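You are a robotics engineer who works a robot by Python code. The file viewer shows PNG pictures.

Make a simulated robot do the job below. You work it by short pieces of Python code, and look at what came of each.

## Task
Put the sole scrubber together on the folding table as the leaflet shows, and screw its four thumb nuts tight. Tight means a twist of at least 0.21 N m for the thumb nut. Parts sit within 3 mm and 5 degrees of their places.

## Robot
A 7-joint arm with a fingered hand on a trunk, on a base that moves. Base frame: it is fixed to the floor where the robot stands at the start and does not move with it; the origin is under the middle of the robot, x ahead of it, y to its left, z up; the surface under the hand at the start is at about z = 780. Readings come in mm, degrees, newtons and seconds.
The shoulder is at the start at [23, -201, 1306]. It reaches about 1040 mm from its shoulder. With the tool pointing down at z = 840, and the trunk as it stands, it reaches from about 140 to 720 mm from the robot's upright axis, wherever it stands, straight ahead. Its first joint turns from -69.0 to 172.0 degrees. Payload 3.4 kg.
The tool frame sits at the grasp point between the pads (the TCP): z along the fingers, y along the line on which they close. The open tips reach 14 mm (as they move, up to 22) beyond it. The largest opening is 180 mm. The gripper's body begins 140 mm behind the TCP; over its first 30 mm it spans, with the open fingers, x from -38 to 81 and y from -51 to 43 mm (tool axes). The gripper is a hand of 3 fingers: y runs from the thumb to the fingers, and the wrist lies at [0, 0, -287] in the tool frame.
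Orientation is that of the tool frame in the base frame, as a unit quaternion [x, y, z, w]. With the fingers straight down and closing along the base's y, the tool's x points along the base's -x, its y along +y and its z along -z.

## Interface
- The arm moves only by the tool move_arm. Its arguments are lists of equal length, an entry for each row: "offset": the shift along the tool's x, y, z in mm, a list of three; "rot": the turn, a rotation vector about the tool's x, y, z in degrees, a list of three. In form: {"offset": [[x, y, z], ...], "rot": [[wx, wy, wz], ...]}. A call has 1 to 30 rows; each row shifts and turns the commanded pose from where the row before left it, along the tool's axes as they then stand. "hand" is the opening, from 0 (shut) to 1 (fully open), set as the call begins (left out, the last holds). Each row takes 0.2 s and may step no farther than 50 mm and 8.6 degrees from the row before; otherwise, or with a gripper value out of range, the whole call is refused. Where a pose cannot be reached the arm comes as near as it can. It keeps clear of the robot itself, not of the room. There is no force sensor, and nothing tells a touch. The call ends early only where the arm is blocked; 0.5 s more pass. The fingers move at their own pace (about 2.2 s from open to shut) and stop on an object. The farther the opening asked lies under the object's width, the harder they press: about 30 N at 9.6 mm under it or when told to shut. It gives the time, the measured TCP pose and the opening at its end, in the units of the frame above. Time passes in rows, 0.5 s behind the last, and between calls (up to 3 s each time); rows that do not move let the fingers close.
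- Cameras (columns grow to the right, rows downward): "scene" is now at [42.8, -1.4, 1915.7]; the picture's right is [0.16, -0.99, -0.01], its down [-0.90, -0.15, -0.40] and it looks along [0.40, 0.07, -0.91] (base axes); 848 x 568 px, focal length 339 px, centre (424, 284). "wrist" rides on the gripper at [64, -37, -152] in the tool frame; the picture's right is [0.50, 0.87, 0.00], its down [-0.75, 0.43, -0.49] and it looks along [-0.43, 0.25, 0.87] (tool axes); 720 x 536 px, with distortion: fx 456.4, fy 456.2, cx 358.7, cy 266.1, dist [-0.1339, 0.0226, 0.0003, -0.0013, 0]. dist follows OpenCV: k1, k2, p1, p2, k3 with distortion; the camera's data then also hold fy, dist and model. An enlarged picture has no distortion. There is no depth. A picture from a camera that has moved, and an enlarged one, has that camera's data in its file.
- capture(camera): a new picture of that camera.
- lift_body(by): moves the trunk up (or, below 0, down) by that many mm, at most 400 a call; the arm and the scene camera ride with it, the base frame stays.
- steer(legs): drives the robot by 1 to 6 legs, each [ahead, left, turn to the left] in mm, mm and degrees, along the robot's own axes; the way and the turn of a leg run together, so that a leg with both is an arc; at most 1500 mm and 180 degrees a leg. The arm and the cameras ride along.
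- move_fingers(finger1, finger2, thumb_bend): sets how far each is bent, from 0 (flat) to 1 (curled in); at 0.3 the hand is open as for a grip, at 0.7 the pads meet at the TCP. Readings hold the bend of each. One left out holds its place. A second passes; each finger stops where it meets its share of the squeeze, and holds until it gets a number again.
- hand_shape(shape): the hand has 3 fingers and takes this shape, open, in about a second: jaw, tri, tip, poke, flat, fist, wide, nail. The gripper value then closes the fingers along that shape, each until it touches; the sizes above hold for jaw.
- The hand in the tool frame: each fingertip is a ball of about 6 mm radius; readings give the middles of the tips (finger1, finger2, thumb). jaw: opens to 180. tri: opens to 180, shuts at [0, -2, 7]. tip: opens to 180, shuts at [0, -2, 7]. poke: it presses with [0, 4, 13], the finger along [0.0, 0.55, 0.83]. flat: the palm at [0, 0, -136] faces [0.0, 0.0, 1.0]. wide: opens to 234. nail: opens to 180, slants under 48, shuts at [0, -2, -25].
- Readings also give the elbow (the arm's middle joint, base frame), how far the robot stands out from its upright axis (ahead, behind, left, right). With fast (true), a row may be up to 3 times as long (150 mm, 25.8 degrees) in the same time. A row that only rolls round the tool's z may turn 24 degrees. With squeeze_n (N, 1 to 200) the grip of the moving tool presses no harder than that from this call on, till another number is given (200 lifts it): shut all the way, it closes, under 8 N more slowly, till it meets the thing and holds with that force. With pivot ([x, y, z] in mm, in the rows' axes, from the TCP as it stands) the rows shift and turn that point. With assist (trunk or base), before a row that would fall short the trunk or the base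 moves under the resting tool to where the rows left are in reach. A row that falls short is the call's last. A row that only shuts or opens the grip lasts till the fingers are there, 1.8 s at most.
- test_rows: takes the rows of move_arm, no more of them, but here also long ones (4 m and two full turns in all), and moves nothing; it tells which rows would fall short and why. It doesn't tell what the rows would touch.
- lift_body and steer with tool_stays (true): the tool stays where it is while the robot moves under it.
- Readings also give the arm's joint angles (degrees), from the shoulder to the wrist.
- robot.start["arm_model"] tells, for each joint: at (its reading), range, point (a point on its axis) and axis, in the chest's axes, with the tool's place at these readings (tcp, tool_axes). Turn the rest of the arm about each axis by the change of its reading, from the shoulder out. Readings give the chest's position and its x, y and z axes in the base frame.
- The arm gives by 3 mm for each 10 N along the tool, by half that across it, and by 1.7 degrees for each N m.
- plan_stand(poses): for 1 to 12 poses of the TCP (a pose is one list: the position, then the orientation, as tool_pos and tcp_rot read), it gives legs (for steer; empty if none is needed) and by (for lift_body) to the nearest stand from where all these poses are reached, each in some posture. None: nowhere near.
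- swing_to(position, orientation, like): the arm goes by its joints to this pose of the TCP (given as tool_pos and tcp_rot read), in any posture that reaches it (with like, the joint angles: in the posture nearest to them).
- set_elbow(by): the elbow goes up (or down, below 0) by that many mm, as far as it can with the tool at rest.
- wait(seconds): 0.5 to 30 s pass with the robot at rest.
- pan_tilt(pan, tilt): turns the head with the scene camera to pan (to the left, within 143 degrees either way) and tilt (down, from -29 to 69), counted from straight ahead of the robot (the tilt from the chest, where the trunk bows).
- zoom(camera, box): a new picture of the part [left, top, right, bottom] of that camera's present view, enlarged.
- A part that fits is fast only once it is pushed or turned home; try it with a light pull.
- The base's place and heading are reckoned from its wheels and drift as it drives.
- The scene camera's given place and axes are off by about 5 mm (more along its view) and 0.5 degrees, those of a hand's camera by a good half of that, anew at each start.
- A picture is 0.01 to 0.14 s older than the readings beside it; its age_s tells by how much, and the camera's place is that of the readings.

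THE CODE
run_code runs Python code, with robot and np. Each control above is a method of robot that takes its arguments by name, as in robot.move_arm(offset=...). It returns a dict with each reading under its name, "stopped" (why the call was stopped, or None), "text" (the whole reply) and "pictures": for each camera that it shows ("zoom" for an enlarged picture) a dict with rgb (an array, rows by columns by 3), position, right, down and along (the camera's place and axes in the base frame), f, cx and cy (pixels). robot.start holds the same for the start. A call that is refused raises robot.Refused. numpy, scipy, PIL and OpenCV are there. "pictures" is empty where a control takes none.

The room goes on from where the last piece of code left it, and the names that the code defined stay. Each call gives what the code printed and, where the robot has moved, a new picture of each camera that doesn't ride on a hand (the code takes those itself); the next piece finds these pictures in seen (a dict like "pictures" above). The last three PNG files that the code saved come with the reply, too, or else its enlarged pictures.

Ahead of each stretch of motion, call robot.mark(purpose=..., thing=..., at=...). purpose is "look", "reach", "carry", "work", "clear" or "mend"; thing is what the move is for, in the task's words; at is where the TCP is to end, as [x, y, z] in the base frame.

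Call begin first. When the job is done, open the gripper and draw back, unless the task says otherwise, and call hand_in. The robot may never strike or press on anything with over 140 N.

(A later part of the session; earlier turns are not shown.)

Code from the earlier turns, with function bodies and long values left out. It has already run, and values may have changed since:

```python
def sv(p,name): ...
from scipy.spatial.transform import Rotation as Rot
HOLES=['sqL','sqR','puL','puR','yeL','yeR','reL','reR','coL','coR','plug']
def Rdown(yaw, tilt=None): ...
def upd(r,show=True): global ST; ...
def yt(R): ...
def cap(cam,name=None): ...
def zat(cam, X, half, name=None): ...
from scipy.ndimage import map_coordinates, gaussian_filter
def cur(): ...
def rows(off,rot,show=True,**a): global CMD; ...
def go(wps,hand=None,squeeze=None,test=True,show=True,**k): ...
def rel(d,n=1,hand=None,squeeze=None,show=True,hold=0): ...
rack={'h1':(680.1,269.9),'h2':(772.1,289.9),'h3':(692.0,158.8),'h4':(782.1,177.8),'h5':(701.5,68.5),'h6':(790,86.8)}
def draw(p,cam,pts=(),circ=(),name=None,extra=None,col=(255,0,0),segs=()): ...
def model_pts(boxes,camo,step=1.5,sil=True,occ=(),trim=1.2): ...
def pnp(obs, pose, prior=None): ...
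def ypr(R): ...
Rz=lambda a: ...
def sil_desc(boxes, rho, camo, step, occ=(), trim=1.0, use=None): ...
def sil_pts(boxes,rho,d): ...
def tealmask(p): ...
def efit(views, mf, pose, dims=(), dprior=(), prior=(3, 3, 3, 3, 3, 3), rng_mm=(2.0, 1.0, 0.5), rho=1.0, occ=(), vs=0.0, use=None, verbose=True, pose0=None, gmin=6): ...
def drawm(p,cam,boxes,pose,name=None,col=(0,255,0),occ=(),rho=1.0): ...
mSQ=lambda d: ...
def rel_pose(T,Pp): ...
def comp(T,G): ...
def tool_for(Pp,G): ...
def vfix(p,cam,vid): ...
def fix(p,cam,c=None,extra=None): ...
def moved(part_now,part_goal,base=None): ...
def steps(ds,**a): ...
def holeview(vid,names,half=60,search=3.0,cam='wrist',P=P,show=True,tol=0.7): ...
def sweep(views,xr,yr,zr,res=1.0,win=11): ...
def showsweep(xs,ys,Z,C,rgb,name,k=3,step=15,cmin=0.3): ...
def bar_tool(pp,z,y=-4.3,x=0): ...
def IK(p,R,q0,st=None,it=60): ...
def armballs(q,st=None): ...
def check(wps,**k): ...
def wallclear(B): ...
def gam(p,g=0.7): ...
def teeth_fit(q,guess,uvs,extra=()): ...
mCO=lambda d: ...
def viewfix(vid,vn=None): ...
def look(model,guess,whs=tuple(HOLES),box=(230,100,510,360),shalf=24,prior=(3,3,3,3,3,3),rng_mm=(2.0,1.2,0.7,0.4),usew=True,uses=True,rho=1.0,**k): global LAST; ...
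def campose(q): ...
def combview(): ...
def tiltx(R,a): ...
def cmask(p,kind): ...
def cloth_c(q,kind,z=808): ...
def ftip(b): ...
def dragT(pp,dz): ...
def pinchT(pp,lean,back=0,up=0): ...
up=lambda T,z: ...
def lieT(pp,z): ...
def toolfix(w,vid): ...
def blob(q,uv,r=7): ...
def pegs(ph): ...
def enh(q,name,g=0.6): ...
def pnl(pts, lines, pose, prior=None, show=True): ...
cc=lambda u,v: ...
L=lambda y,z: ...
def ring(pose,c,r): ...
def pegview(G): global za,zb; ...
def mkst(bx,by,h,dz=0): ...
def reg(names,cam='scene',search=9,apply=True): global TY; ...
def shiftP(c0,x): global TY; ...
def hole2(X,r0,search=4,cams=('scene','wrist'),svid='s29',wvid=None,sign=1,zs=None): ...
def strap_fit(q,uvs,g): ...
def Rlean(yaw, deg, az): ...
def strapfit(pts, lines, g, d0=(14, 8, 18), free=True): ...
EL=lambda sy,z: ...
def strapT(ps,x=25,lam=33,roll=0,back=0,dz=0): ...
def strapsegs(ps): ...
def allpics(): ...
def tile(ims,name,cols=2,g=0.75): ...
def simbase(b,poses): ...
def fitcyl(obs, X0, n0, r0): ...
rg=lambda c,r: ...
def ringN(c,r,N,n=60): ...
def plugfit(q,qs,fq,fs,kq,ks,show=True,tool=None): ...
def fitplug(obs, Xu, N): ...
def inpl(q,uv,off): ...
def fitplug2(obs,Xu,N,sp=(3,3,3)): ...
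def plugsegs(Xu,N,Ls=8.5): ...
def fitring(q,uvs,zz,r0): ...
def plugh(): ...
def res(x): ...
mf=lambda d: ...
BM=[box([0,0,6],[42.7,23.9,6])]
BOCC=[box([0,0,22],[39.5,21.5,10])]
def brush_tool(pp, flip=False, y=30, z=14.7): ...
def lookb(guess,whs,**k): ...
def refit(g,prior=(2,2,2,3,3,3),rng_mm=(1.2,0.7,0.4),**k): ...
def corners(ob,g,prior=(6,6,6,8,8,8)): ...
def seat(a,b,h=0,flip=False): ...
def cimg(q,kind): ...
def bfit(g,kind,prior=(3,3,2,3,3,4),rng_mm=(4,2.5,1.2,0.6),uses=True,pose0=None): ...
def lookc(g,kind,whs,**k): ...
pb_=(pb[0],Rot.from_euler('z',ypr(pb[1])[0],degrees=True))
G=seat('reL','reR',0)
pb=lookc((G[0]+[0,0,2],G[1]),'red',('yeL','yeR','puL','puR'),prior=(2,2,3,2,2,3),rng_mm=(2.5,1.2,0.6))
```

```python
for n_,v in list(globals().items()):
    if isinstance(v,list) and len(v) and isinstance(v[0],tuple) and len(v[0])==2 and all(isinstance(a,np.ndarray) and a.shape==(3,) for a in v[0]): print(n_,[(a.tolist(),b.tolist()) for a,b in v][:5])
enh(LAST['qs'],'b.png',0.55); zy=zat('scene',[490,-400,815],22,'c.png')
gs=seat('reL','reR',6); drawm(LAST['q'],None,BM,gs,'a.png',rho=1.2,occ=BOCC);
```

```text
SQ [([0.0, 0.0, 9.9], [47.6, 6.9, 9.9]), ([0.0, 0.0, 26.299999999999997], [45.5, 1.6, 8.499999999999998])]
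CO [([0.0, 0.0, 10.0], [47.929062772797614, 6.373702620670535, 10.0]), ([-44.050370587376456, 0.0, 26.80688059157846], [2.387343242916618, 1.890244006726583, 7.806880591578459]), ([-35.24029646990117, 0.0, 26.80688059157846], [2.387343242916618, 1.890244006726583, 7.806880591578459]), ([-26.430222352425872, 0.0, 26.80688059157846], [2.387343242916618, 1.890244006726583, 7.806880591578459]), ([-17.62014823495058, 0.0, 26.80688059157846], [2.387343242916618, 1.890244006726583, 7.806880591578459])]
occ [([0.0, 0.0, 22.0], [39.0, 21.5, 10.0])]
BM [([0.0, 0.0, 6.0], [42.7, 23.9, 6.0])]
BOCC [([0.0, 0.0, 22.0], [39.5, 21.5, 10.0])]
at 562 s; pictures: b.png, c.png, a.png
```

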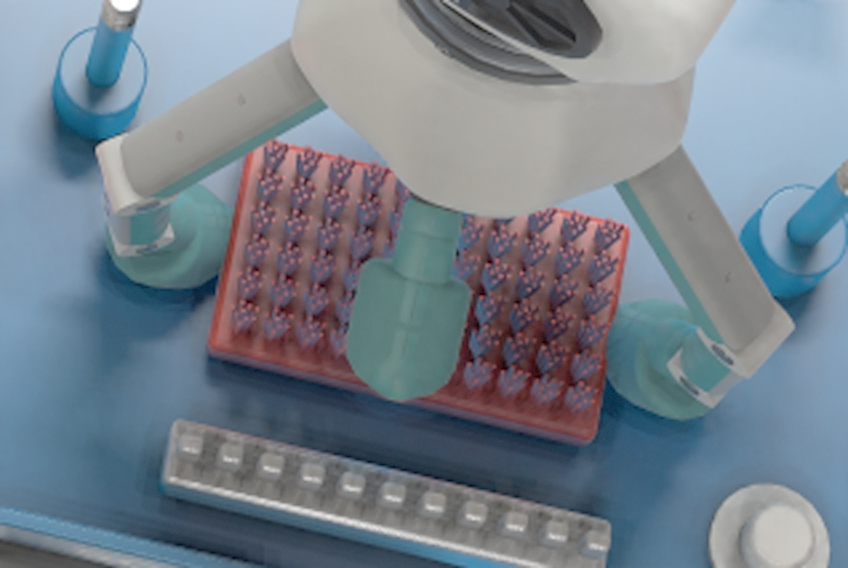

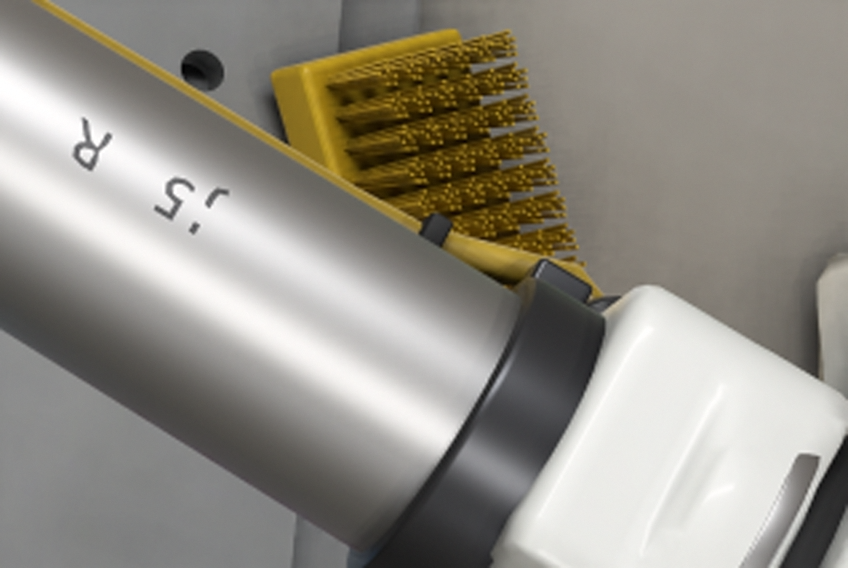

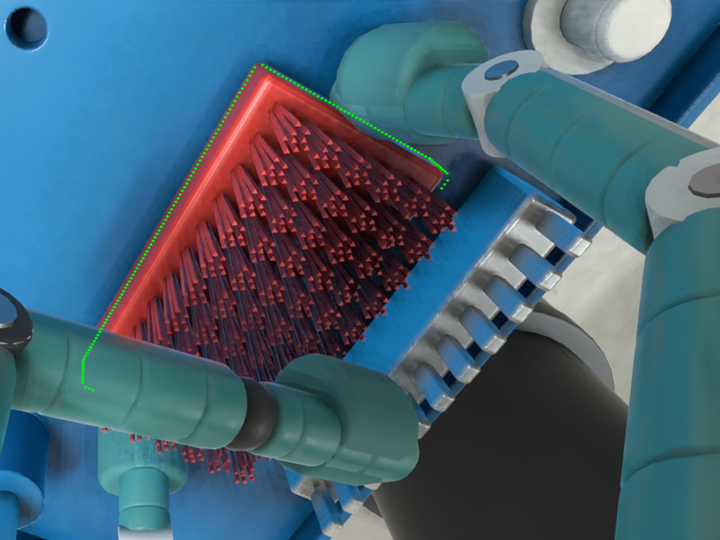

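```python
r=rel([0,0,5],1,show=False)
r=upd(robot.move_fingers(finger1=0.455,finger2=0.455),False)
G=seat('reL','reR',0); tp=brush_tool(G,y=28,z=38)
r=go([tp],v=15,show=False)
r=upd(robot.move_fingers(thumb_bend=0.895))
pb=lookc((G[0]+[0,0,5],G[1]),'red',('yeL','yeR','puL','puR'),prior=(2,2,3,2,3,3),rng_mm=(2.5,1.2,0.6)); print(pb[0]-G[0],ypr(pb[1])[0]-ypr(G[1])[0])
```

```text
t 566.8 stop None pos [397.9, -114.3, 843.2] yaw/tilt (86.27, [0.08, 0.08, 0.0]) gap 44.4 bend [0.45, 0.45, 0.89] 
  tips [[54.0, 31.1, 7.1], [-53.9, 31.0, 6.6], [0.0, 36.3, -17.2]] 
  q [28.0, 44.8, -66.2, 119.3, -137.3, 88.7, 69.5] elb [290.8, -450.8, 1162.1] base [119.6, -0.2, -0.0] chest [123.5, -5.0, 1418.4]
w34 ['yeL', 'yeR', 'puL'] [-0.68 -0.77  0.41 -0.01 -0.01 -0.01] maxres 0.3
s34 7 [0.35 0.13 0.02 0.   0.   0.01] maxres 0.9
efit n [128, 174] med 0.14 pos [ 370.92 -111.95  810.75] (85.91, [0.12, 1.01, -0.0]) sd [0.23 0.16 0.64 0.52 1.7  0.11] dims [] [] views [-0.09 -0.11 -0.    0.1   0.11 -0.  ]
[ 0.8  -0.12  4.33] -0.5
at 567 s; pictures: scene, a.png, b.png
```

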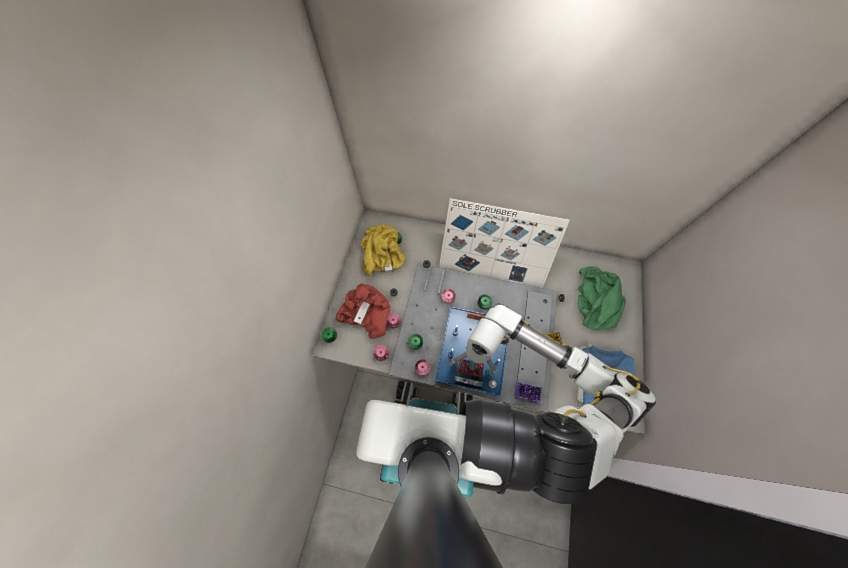

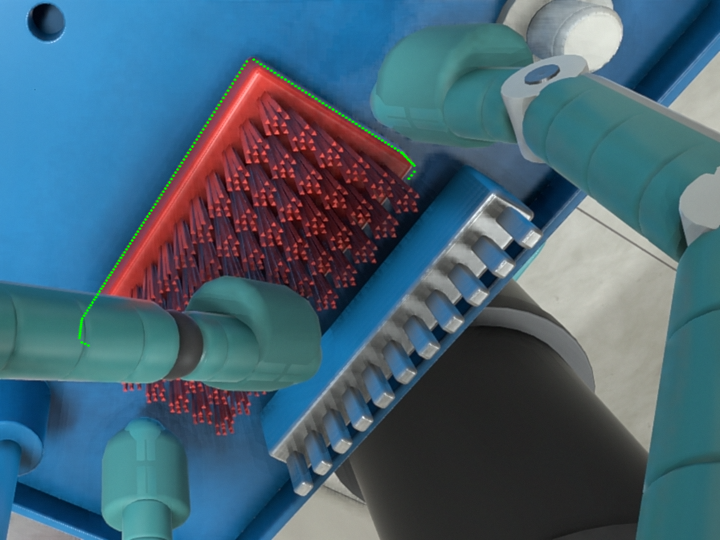

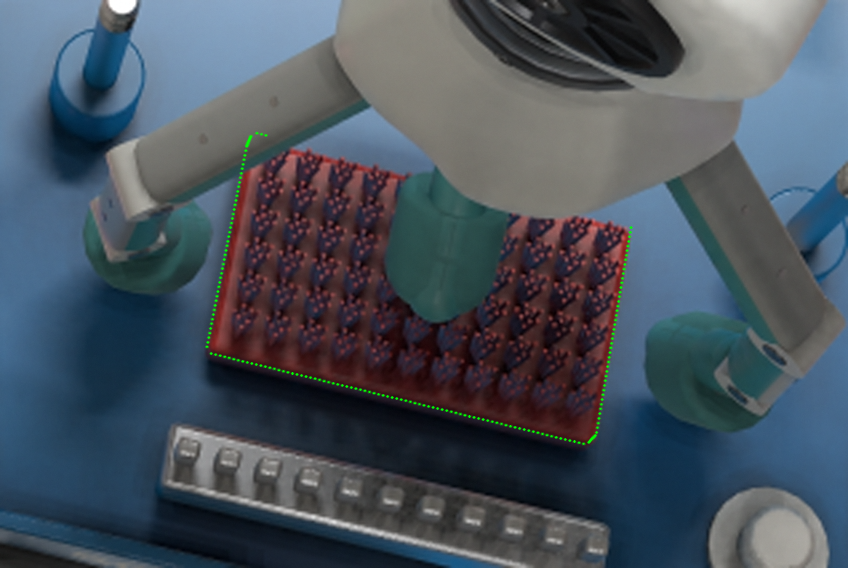

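```python
r=steps([[0,0,-4],[0,0,-3],[0,0,-3],[0,0,-3],[0,0,-2.5],[0,0,-2.5]])
pb=lookc((G[0]+[0,0,1],G[1]),'red',('yeL','yeR','puL','puR'),prior=(2,2,3,2,3,3),rng_mm=(2.5,1.2,0.6)); print(pb[0]-G[0],ypr(pb[1])[0]-ypr(G[1])[0])
```

```text
t 568.6 stop None pos [397.9, -113.7, 830.3] yaw/tilt (86.19, [0.01, 0.16, 0.0]) gap 45.1 bend [0.45, 0.45, 0.9] 
  tips [[54.0, 31.1, 7.1], [-53.9, 31.0, 6.6], [0.2, 36.6, -18.7]] 
  q [27.1, 44.4, -66.7, 117.1, -138.2, 86.8, 68.6] elb [292.9, -445.2, 1161.1] base [119.6, -0.2, -0.0] chest [123.3, -5.0, 1418.5]
  cmd [ 398.06 -113.58  826.42] (86.41, [0.0, 0.0, 0.0]) meas-cmd [-0.16 -0.12  3.88] [ 0.01  0.16 -0.22]
w35 ['yeL', 'yeR', 'puL'] [-1.04 -2.01 -0.31 -0.04  0.02  0.  ] maxres 0.3
s35 7 [ 0.32  0.09  0.21  0.   -0.    0.01] maxres 1.2
efit n [118, 171] med 0.2 pos [ 370.93 -111.68  810.6 ] (85.9, [0.16, 1.61, -0.0]) sd [0.24 0.16 0.61 0.53 1.69 0.12] dims [] [] views [-0.08 -0.21  0.    0.09  0.22  0.01]
[0.81 0.15 4.18] -0.5099999999999909
at 569 s; pictures: scene, a.png, b.png
```

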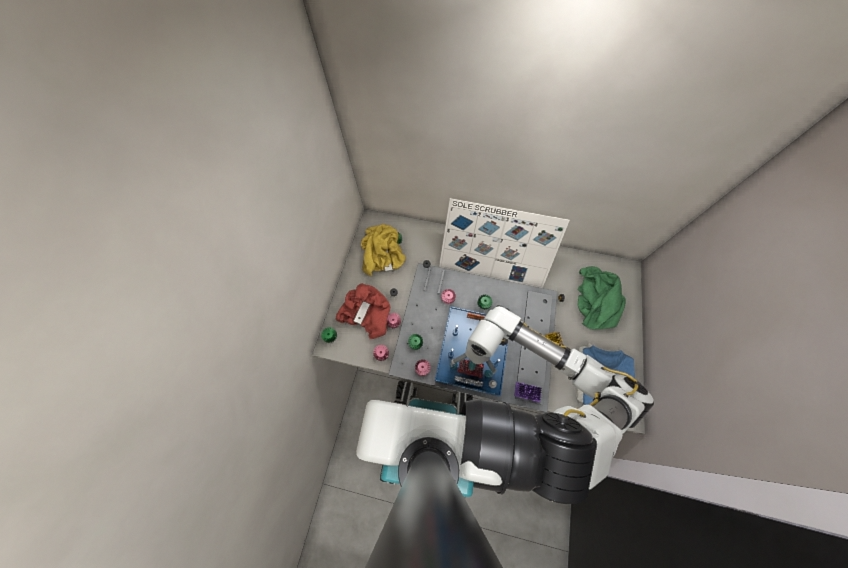

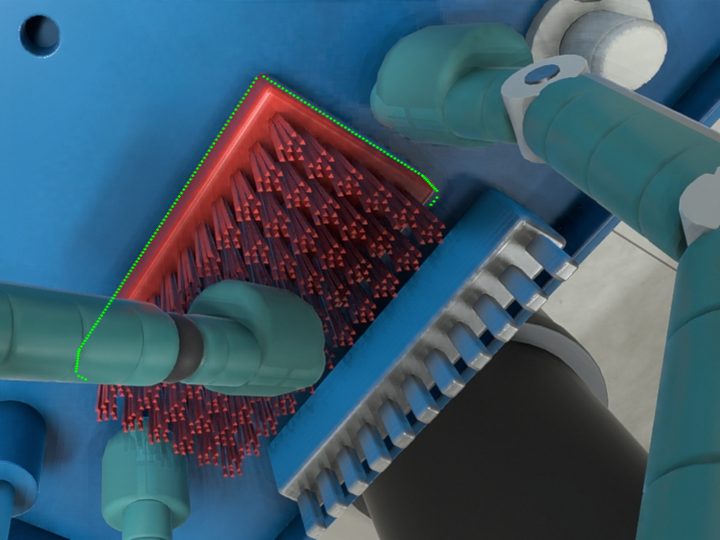

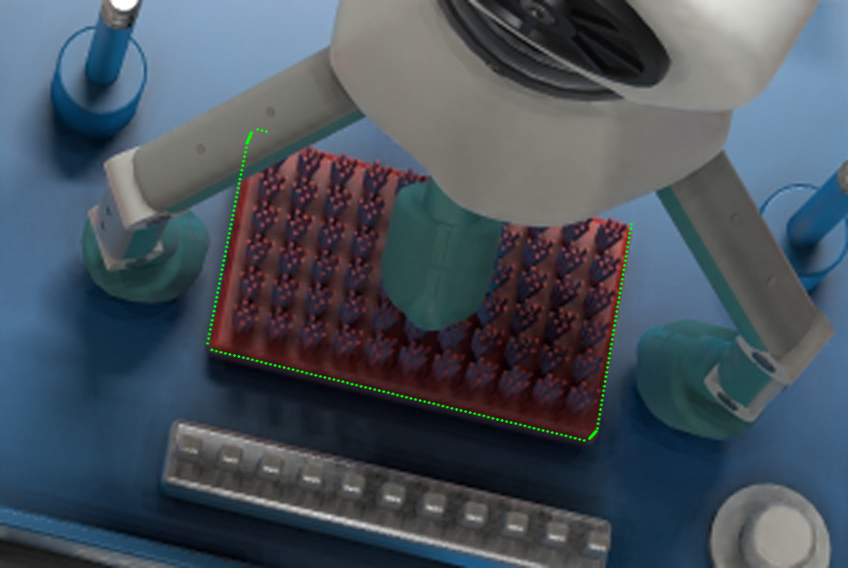

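```python
def boxsegs(pose,h=(42.7,23.9,12),rho=0.35):
    a,b,c=h[0]-rho,h[1]-rho,h[2]; S=[]
    for zz in (rho,c-rho): S.append([pose[0]+pose[1].apply([sx*a,sy*b,zz]) for sx,sy in((1,1),(1,-1),(-1,-1),(-1,1),(1,1))])
    return S
zz_=zat('wrist',G[0]+[0,-25,6],85); qq=vfix(zz_,'wrist',LAST['wv'])
im0=draw(qq,None,segs=boxsegs(G),col=(0,255,0),name='a.png'); im4=draw(qq,None,segs=boxsegs((G[0]+[0,0,4],G[1])),col=(255,255,0),name='b.png')
e=dict(LAST['qs']); e['rgb']=(255*(e['rgb']/255.)**0.55).astype(np.uint8); draw(e,None,segs=boxsegs(G),col=(0,255,0),name='c.png');
```

```text
at 569 s; pictures: a.png, b.png, c.png
```

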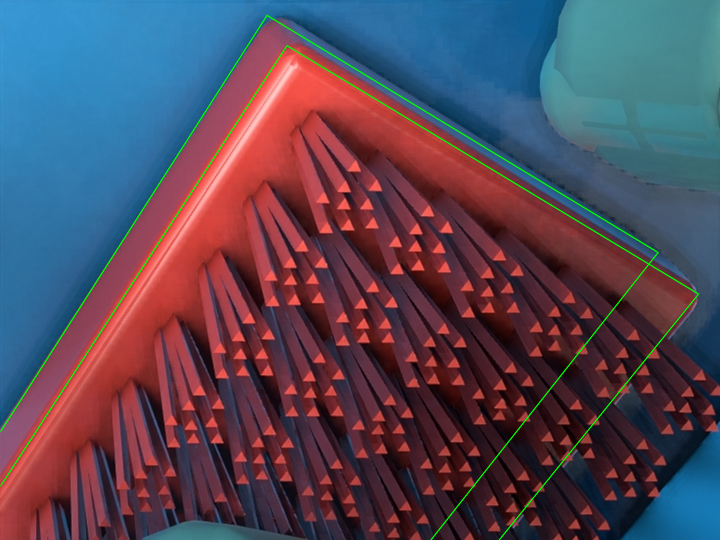

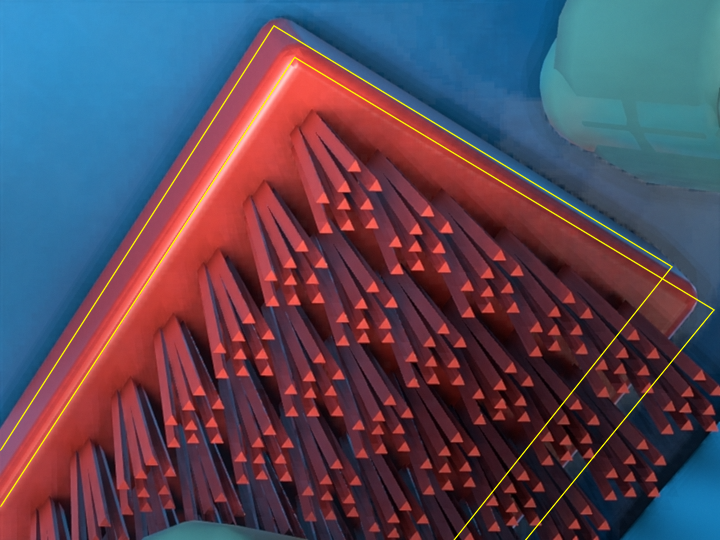

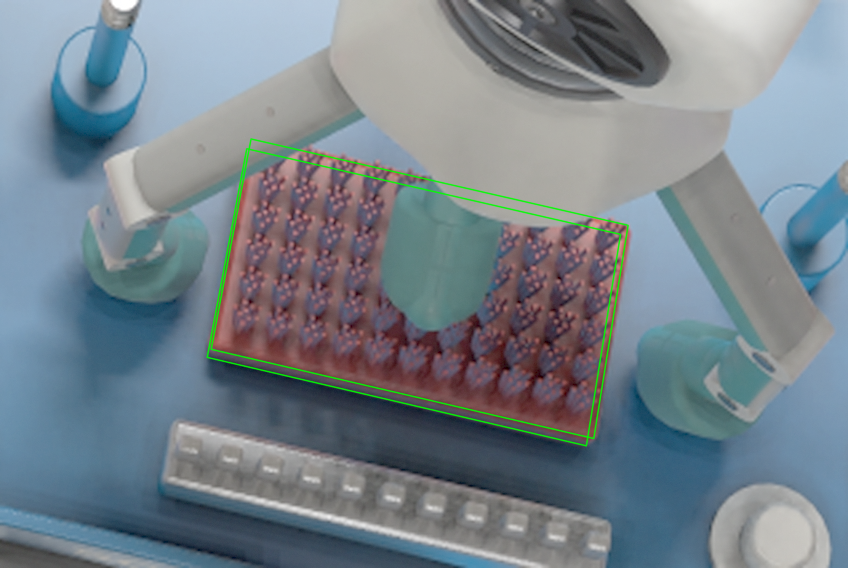

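```python
r=steps([[0,0,-2.5],[0,0,0],[0,0,8]],show=False)
robot.mark(purpose='reach',thing='yellow brush',at=[497,-440,900])
p,R=cur(); Ry=Rlean(18,22,108)
wps=[([p[0],p[1],945],R),([470,-330,950],Rlean(50,8,108)),([505,-455,895],Ry)]
check(wps,blend=25)
r=go(wps,blend=25)
r=upd(robot.move_fingers(finger1=0.42,finger2=0.42,thumb_bend=1.0),False)
Xy=np.array([495,-400,805.]); w=cap('wrist','a.png'); z=zat('wrist',Xy,150,'b.png'); zs=zat('scene',Xy,26,'c.png')
```

```text
rows 16 q end [ 20.  74. -45.  75. -78.  73.  60.] err 0.2 clear {'right': (66, 'elbow'), 'left': (518, 'wrist'), 'far': (346, 'wrist'), 'table': (192, 'hand')} | every row is in reach
t 573.8 stop None pos [506.7, -453.8, 893.8] yaw/tilt (17.83, [21.27, 6.61, 0.0]) gap 44.7 bend [0.45, 0.45, 0.89] 
  tips [[54.0, 31.1, 7.1], [-53.9, 31.0, 6.6], [0.4, 34.3, -17.7]] 
  q [19.3, 73.5, -43.5, 75.4, -79.1, 73.1, 61.1] elb [210.7, -561.6, 1304.3] base [119.6, -0.2, -0.0] chest [122.5, -10.2, 1419.3]
  cmd [ 505. -455.  895.] (18.0, [20.92, 6.8, 0.0]) meas-cmd [ 1.7  1.2 -1.2] [ 0.32 -0.13 -0.21]
at 575 s; pictures: scene, a.png, b.png, c.png
```

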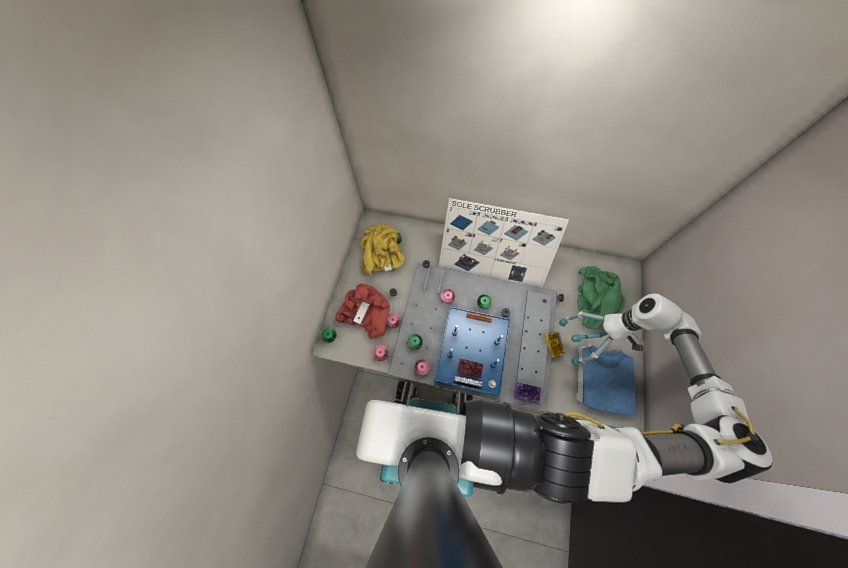

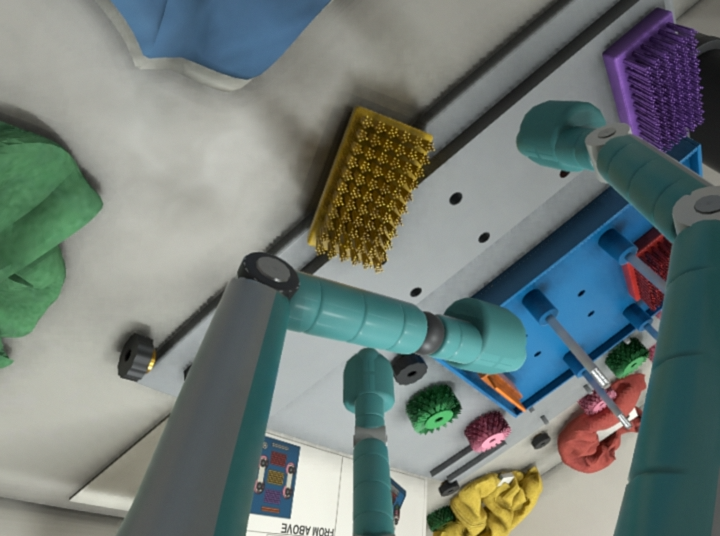

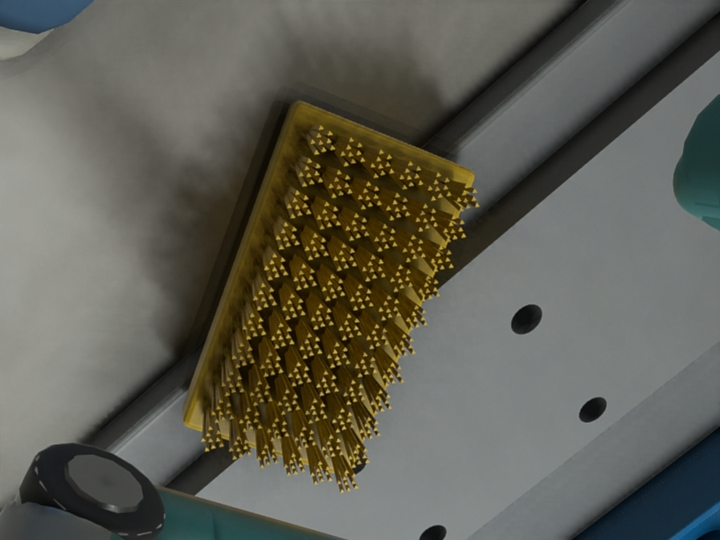

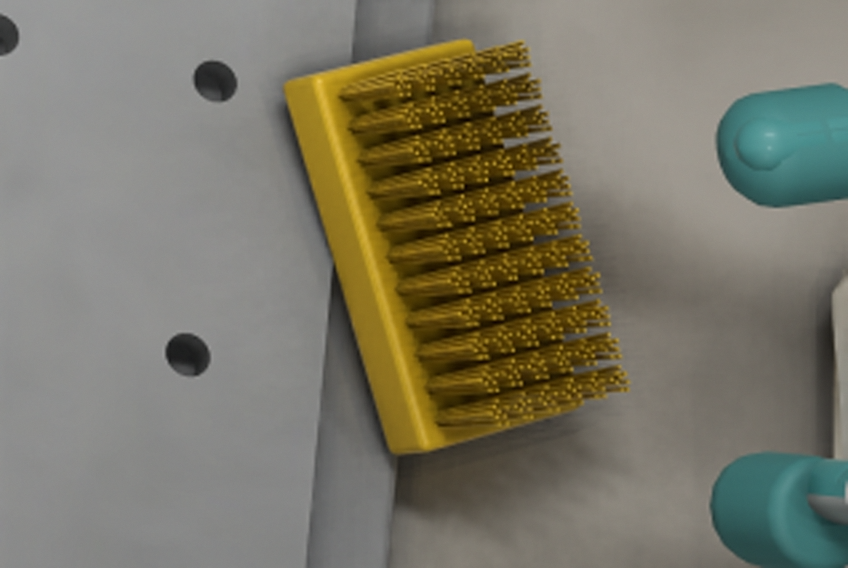

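```python
holeview('wY1',['h1','h2','h3','h4','h5','h6'],show=False,search=4,tol=1.6); viewfix('wY1')
holeview('sY1',HOLES+list(rack)+['stFL','stFR','stNL','stNR'],cam='scene',show=False,search=4); viewfix('sY1')
q=vfix(z,'wrist','wY1'); qs=vfix(zs,'scene','sY1'); LAST=dict(q=q,qs=qs,w=w,wv='wY1',sv='sY1')
g=(np.array([495,-395,797.]),Rot.from_euler('z',18,degrees=True)*Rot.from_euler('x',22,degrees=True))
g2=corners([(qs,(1,1,0),(286,84)),(qs,(1,1,1),(321,76)),(qs,(1,-1,1),(470,40)),(qs,(-1,1,0),(393,454)),(qs,(-1,1,1),(430,448)),(q,(-1,-1,1),(301,103)),(q,(-1,1,1),(473,176)),(q,(1,-1,1),(191,425))],g,prior=(20,20,20,20,20,20)); print(g2[0],ypr(g2[1]))
py=refit(g2)
for sx in(1,-1):
    for sy in(1,-1): print(sx,sy,(py[0]+py[1].apply([sx*42.7,sy*23.9,0])).round(1))
tp=brush_tool(py,z=15.5); print(tp[0],yt(tp[1]))
for r_ in (70,55):
    for sx in (1,-1): print(r_,(tp[0]+tp[1].apply([sx*0.866*(r_+6.8),0.5*(r_+6.8),3])).round(1))
```

```text
wY1 ['h1', 'h2', 'h3'] [-2.11 -0.82 -0.6  -0.    0.03  0.01] maxres 0.6
sY1 14 [ 0.33  0.07 -0.    0.    0.    0.  ] maxres 1.0
pnp res [ 0.1  0.1  0.1  1.1 -0.1  0.2  0.2 -1.1 -0.3  0.5 -0.6  0.9  3.8 -0.1 -3.3  0.1  0.5 -0.3  0.   0.2 -0.6  0.2]
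[ 505.37 -400.28  797.29] (24.73, [25.0, -2.23, 0.0])
efit n [150, 193] med 0.23 pos [ 505.71 -401.    795.62] (24.28, [22.24, -3.03, 0.0]) sd [0.16 0.26 0.4  1.   0.43 0.23] dims [] [] views [ 0.09  0.07  0.03 -0.09 -0.08 -0.05]
1 1 [ 534.4 -364.9  812. ]
1 -1 [ 554.4 -405.4  796.5]
-1 1 [ 457.  -396.6  794.7]
-1 -1 [ 477.1 -437.1  779.2]
[ 517.51 -432.3   800.24] (24.28, [22.24, -3.03, 0.0])
70 [ 441.3 -423.3  796.4]
70 [ 561.8 -373.9  823.4]
55 [ 456.2 -424.8  796.6]
55 [ 553.2 -385.1  818.3]
at 575 s; pictures: a.png, b.png
```

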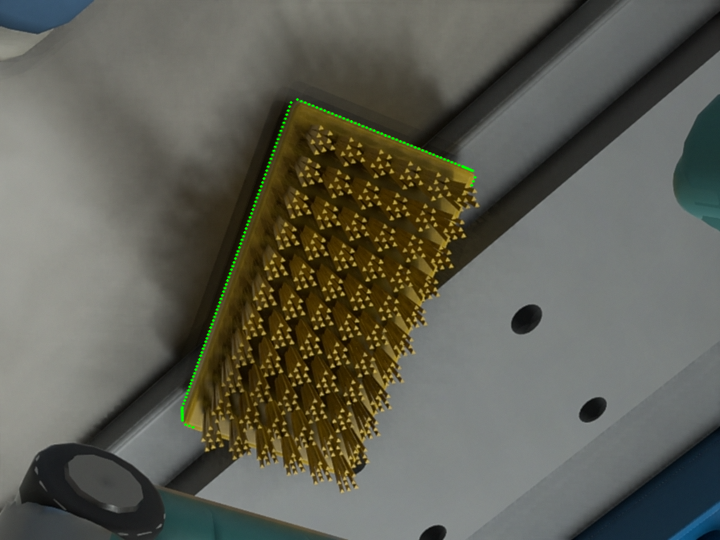

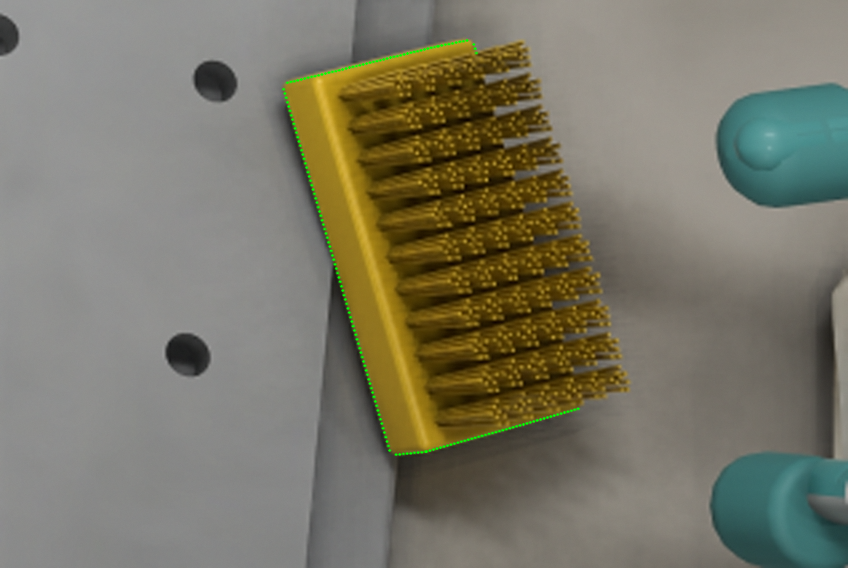

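```python
py=(py[0]+[0,0,0.8],py[1]); tp=brush_tool(py,z=14.8)
T=toolfix(w,'wY1'); err=T[0]-CMD[0]; print(err)
ax=tp[1].apply([0,0,-1])
wps=[(tp[0]-err+ax*35,tp[1]),(tp[0]-err,tp[1])]; check(wps,v=22,blend=15)
r=go(wps,v=22,blend=15)
look(None,py,whs=('h1','h2','h3','h4','h5','h6'),box=(330,100,700,380),shalf=30); print(toolfix(LAST['w'],LAST['wv'])[0]-tp[0])
```

```text
[ 0.7   0.09 -1.77]
rows 7 q end [ 11.  67. -43.  71. -77.  56.  47.] err 0.1 clear {'right': (70, 'fore'), 'left': (726, 'upper'), 'far': (352, 'wrist'), 'table': (122, 'cam')} | every row is in reach
t 576.6 stop None pos [515.5, -431.1, 800.7] yaw/tilt (24.25, [22.34, -2.98, 0.0]) gap 62.5 bend [0.42, 0.42, 1.0] 
  tips [[60.2, 35.7, 7.9], [-60.0, 34.4, 6.3], [0.3, 53.1, -37.2]] 
  q [10.8, 67.6, -43.5, 71.6, -77.1, 55.5, 47.1] elb [199.1, -546.6, 1260.0] base [119.6, -0.2, -0.0] chest [122.3, -10.1, 1419.3]
  cmd [ 516.85 -432.13  802.16] (24.28, [22.24, -3.03, 0.0]) meas-cmd [-1.35  1.03 -1.46] [ 0.11  0.06 -0.02]
w36 ['h1', 'h2', 'h6'] [-0.08 -1.57 -0.5  -0.02 -0.02 -0.02] maxres 0.3
s36 14 [ 0.35  0.1   0.09 -0.    0.   -0.  ] maxres 0.8
[-1.57  0.07  0.88]
at 577 s; pictures: scene, a.png, b.png
```

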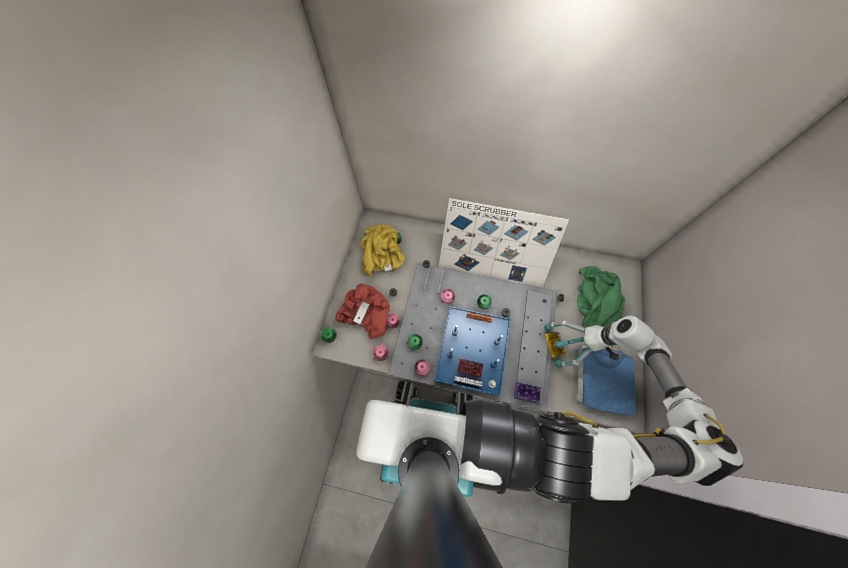

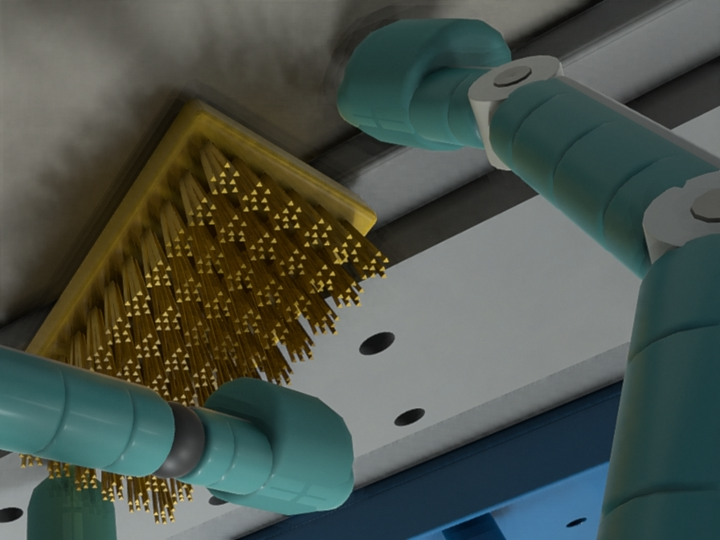

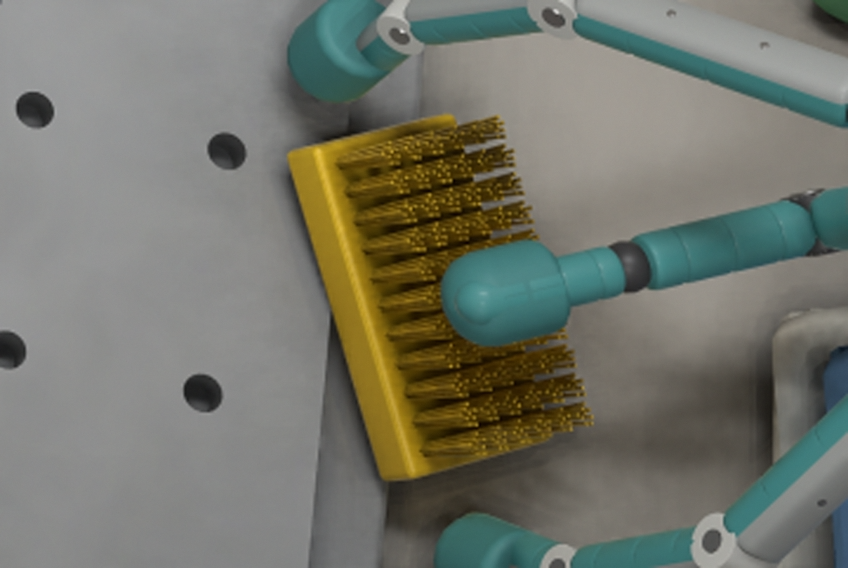

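```python
r=rel([1.5,0,-0.8],1,show=False)
r=upd(robot.move_fingers(finger1=0.51,finger2=0.51))
robot.mark(purpose='carry',thing='yellow brush',at=[470,-116,822])
r=rel([0,-2,35],4)
g=(py[0]+[0,-2,35],py[1])
look(None,g,whs=('h1','h2','h3','h4','h5','h6'),box=(330,100,640,400),shalf=24); pb=refit(g,prior=(2,2,2,2,2,2),rng_mm=(2.0,1.2,0.7,0.4))
T=toolfix(LAST['w'],LAST['wv']); print(T[1].inv().apply(pb[0]-T[0]),np.degrees((T[1].inv()*pb[1]*Rdown(0)).as_rotvec()))
```

```text
t 578.6 stop None pos [517.5, -432.8, 801.5] yaw/tilt (24.13, [22.48, -3.1, 0.0]) gap 56.1 bend [0.5, 0.49, 1.0] 
  tips [[45.6, 23.7, 7.3], [-46.6, 24.1, 6.7], [0.3, 53.1, -37.2]] 
  q [11.1, 67.3, -43.5, 71.2, -77.2, 55.8, 47.0] elb [199.7, -546.7, 1257.6] base [119.6, -0.2, -0.0] chest [122.6, -8.5, 1419.0]
t 580.0 stop None pos [518.0, -435.9, 835.3] yaw/tilt (24.13, [22.34, -3.01, 0.0]) gap 56.2 bend [0.5, 0.49, 1.0] 
  tips [[46.1, 24.5, 8.3], [-47.3, 24.3, 6.2], [0.3, 53.1, -37.2]] 
  q [10.8, 71.4, -42.6, 75.9, -76.1, 56.6, 49.5] elb [193.6, -560.0, 1284.2] base [119.6, -0.2, -0.0] chest [123.5, -8.5, 1418.7]
  cmd [ 518.35 -434.13  836.36] (24.28, [22.24, -3.03, 0.0]) meas-cmd [-0.35 -1.77 -1.06] [ 0.11  0.08 -0.13]
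w37 ['h5'] [ 0.13  0.71 -0.12  0.06 -0.01  0.  ] maxres 0.1
s37 14 [ 0.35  0.21  0.09 -0.    0.    0.01] maxres 0.7
efit n [105, 105] med 0.23 pos [ 506.41 -405.18  831.6 ] (24.44, [21.72, -3.43, 0.0]) sd [0.18 0.44 0.47 1.28 0.71 0.45] dims [] [] views [-0.28 -0.1  -0.05  0.29  0.08  0.05]
[ 1.04 26.16 14.47] [ 0.78  0.   -0.36]
at 580 s; pictures: scene, a.png, b.png
```

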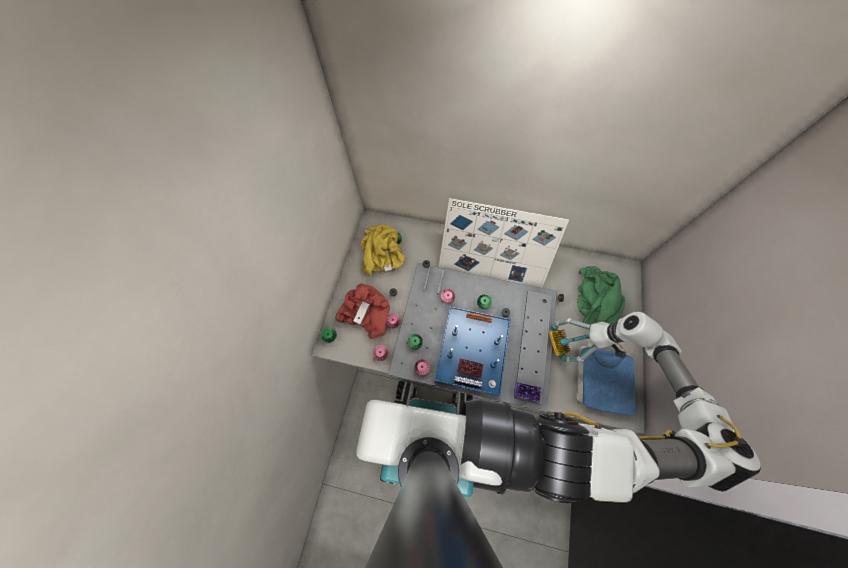

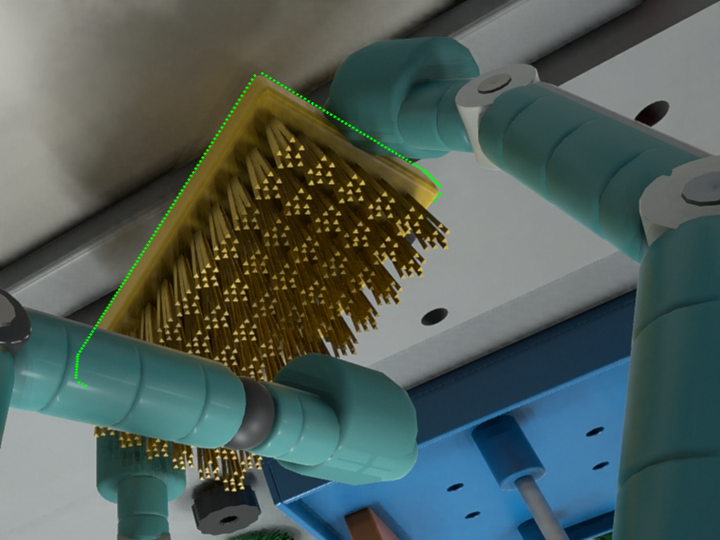

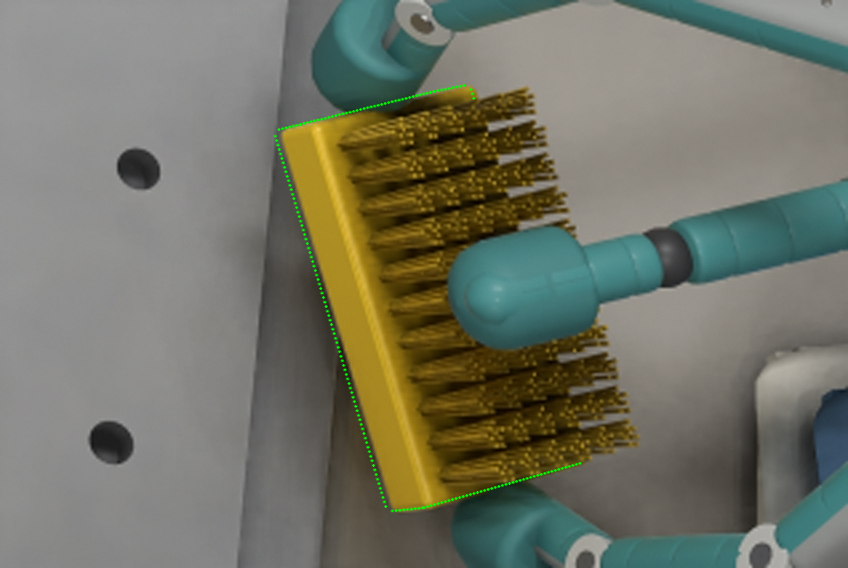

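```python
G=seat('yeL','yeR',14); pb_=(pb[0],T[1]*Rdown(0).inv()); tp=moved(pb_,G); print(G[0],tp[0],yt(tp[1]))
p,R=cur()
wps=[([505,-380,935],Rlean(45,12,110)),([tp[0][0],-230,950],Rdown(80)),([tp[0][0],tp[0][1],948],tp[1]),tp]
check(wps,blend=25)
r=go(wps,blend=25)
look(None,G,whs=('puL','puR','stFR','stNR','stNL'),box=(330,100,640,400),shalf=22); pb=refit(G,prior=(2,2,1,1.5,1.5,3),rng_mm=(2.5,1.2,0.7,0.4))
T=toolfix(LAST['w'],LAST['wv']); print(T[1].inv().apply(pb[0]-T[0]),np.degrees((T[1].inv()*pb[1]*Rdown(0)).as_rotvec())); print(pb[0]-G[0],ypr(pb[1])[0]-ypr(G[1])[0])
```

```text
[ 440.03 -116.15  820.45] [ 468.03 -116.77  835.26] (86.54, [-0.15, -0.15, -0.0])
rows 16 q end [  31.   42.  -62.  109. -134.   88.   61.] err 0.2 clear {'right': (68, 'elbow'), 'left': (519, 'wrist'), 'far': (349, 'wrist'), 'table': (173, 'cam')} | every row is in reach
t 583.6 stop None pos [466.9, -116.3, 835.7] yaw/tilt (86.44, [0.07, -0.25, 0.0]) gap 56.1 bend [0.5, 0.49, 1.0] 
  tips [[46.1, 24.5, 8.3], [-47.3, 24.3, 6.2], [0.3, 53.1, -37.2]] 
  q [31.0, 41.6, -63.0, 108.8, -134.5, 87.0, 61.5] elb [313.8, -432.0, 1162.4] base [119.6, -0.3, -0.0] chest [123.3, -5.4, 1420.5]
  cmd [ 468.03 -116.77  835.26] (86.54, [-0.15, -0.15, -0.0]) meas-cmd [-1.13  0.47  0.44] [ 0.23 -0.1  -0.1 ]
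w38 ['puL', 'puR'] [-0.74 -0.65 -0.17 -0.03  0.06 -0.04] maxres 0.3
s38 ['h1', 'h2', 'h3', 'stFL', 'stFR', 'stNL'] [ 0.18  0.12  0.14  0.   -0.    0.01] maxres 0.8
efit n [105, 140] med 0.2 pos [ 440.35 -114.94  819.34] (86.7, [0.07, -0.29, 0.0]) sd [0.2  0.16 0.46 0.43 1.06 0.1 ] dims [] [] views [-0.09 -0.02 -0.01  0.1   0.03 -0.03]
[ 0.57 26.66 15.34] [ 0.12 -0.06 -0.34]
[ 0.31  1.2  -1.12] 0.269999999999996
at 584 s; pictures: scene, a.png, b.png
```

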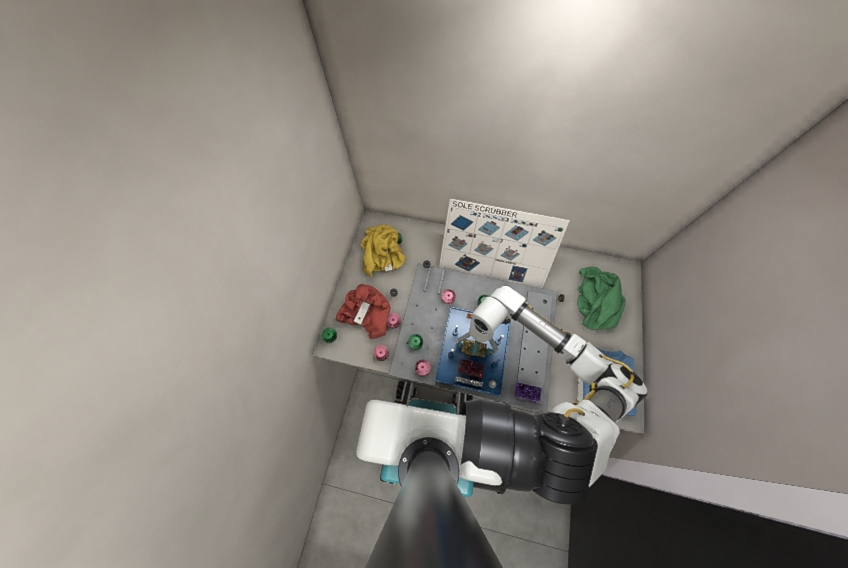

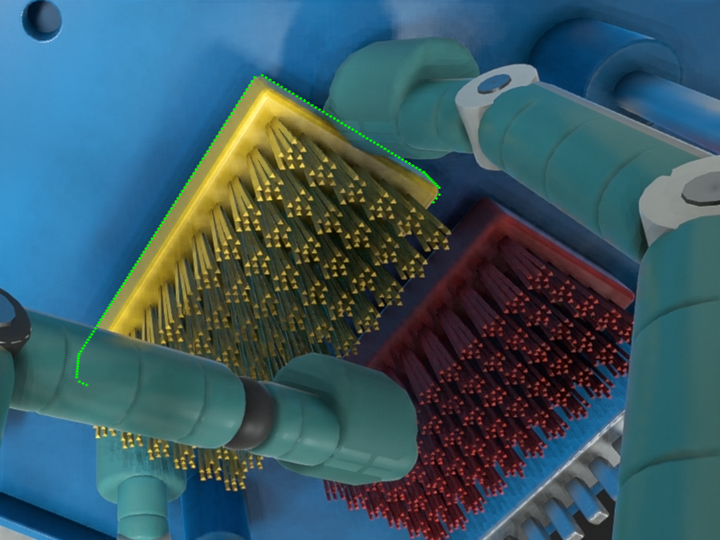

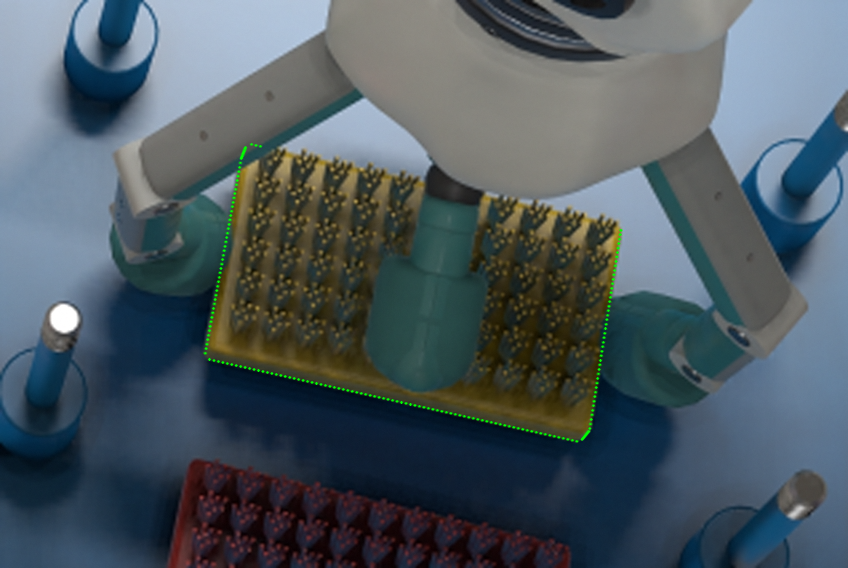

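```python
robot.mark(purpose='work',thing='yellow brush',at=[468,-118,820])
r=steps([[-0.3,-1.2,-1.5],[0,0,-1],[0,0,-2],[0,0,-2.5],[0,0,-2.5],[0,0,-3],[0,0,-2.5],[0,0,-2]])
G=seat('yeL','yeR',0)
def seatcheck(G,whs):
    look(None,G,whs=whs,box=(330,100,640,400),shalf=22)
    zz_=zat('wrist',G[0]+np.sign(cur()[1].apply([1,0,0])[1])*np.array([0,25,0])+[0,0,6],85); qq=vfix(zz_,'wrist',LAST['wv'])
    draw(qq,None,segs=boxsegs(G),col=(0,255,0),name='a.png')
    e=dict(LAST['qs']); e['rgb']=(255*(e['rgb']/255.)**0.65).astype(np.uint8); draw(e,None,segs=boxsegs(G),col=(0,255,0),name='b.png')
seatcheck(G,('puL','puR','stFR','stNR','stNL'))
```

```text
t 585.8 stop None pos [468.3, -115.5, 823.2] yaw/tilt (86.44, [0.08, 0.08, 0.0]) gap 57.0 bend [0.49, 0.49, 1.0] 
  tips [[47.5, 25.0, 7.1], [-46.5, 25.3, 7.3], [0.3, 53.1, -37.2]] 
  q [30.4, 41.2, -63.3, 106.7, -134.8, 85.4, 60.4] elb [311.6, -430.0, 1163.0] base [119.6, -0.2, -0.0] chest [123.9, -4.6, 1420.1]
  cmd [ 467.73 -117.97  818.26] (86.54, [-0.15, -0.15, -0.0]) meas-cmd [0.57 2.47 4.94] [ 0.24  0.23 -0.1 ]
w39 ['puL', 'puR'] [ 1.5  -1.12 -0.69 -0.04 -0.05  0.01] maxres 0.2
s39 ['h1', 'h2', 'h3', 'stFL', 'stFR', 'stNL'] [ 0.2   0.11  0.12  0.   -0.    0.01] maxres 0.7
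at 586 s; pictures: scene, a.png, b.png
```

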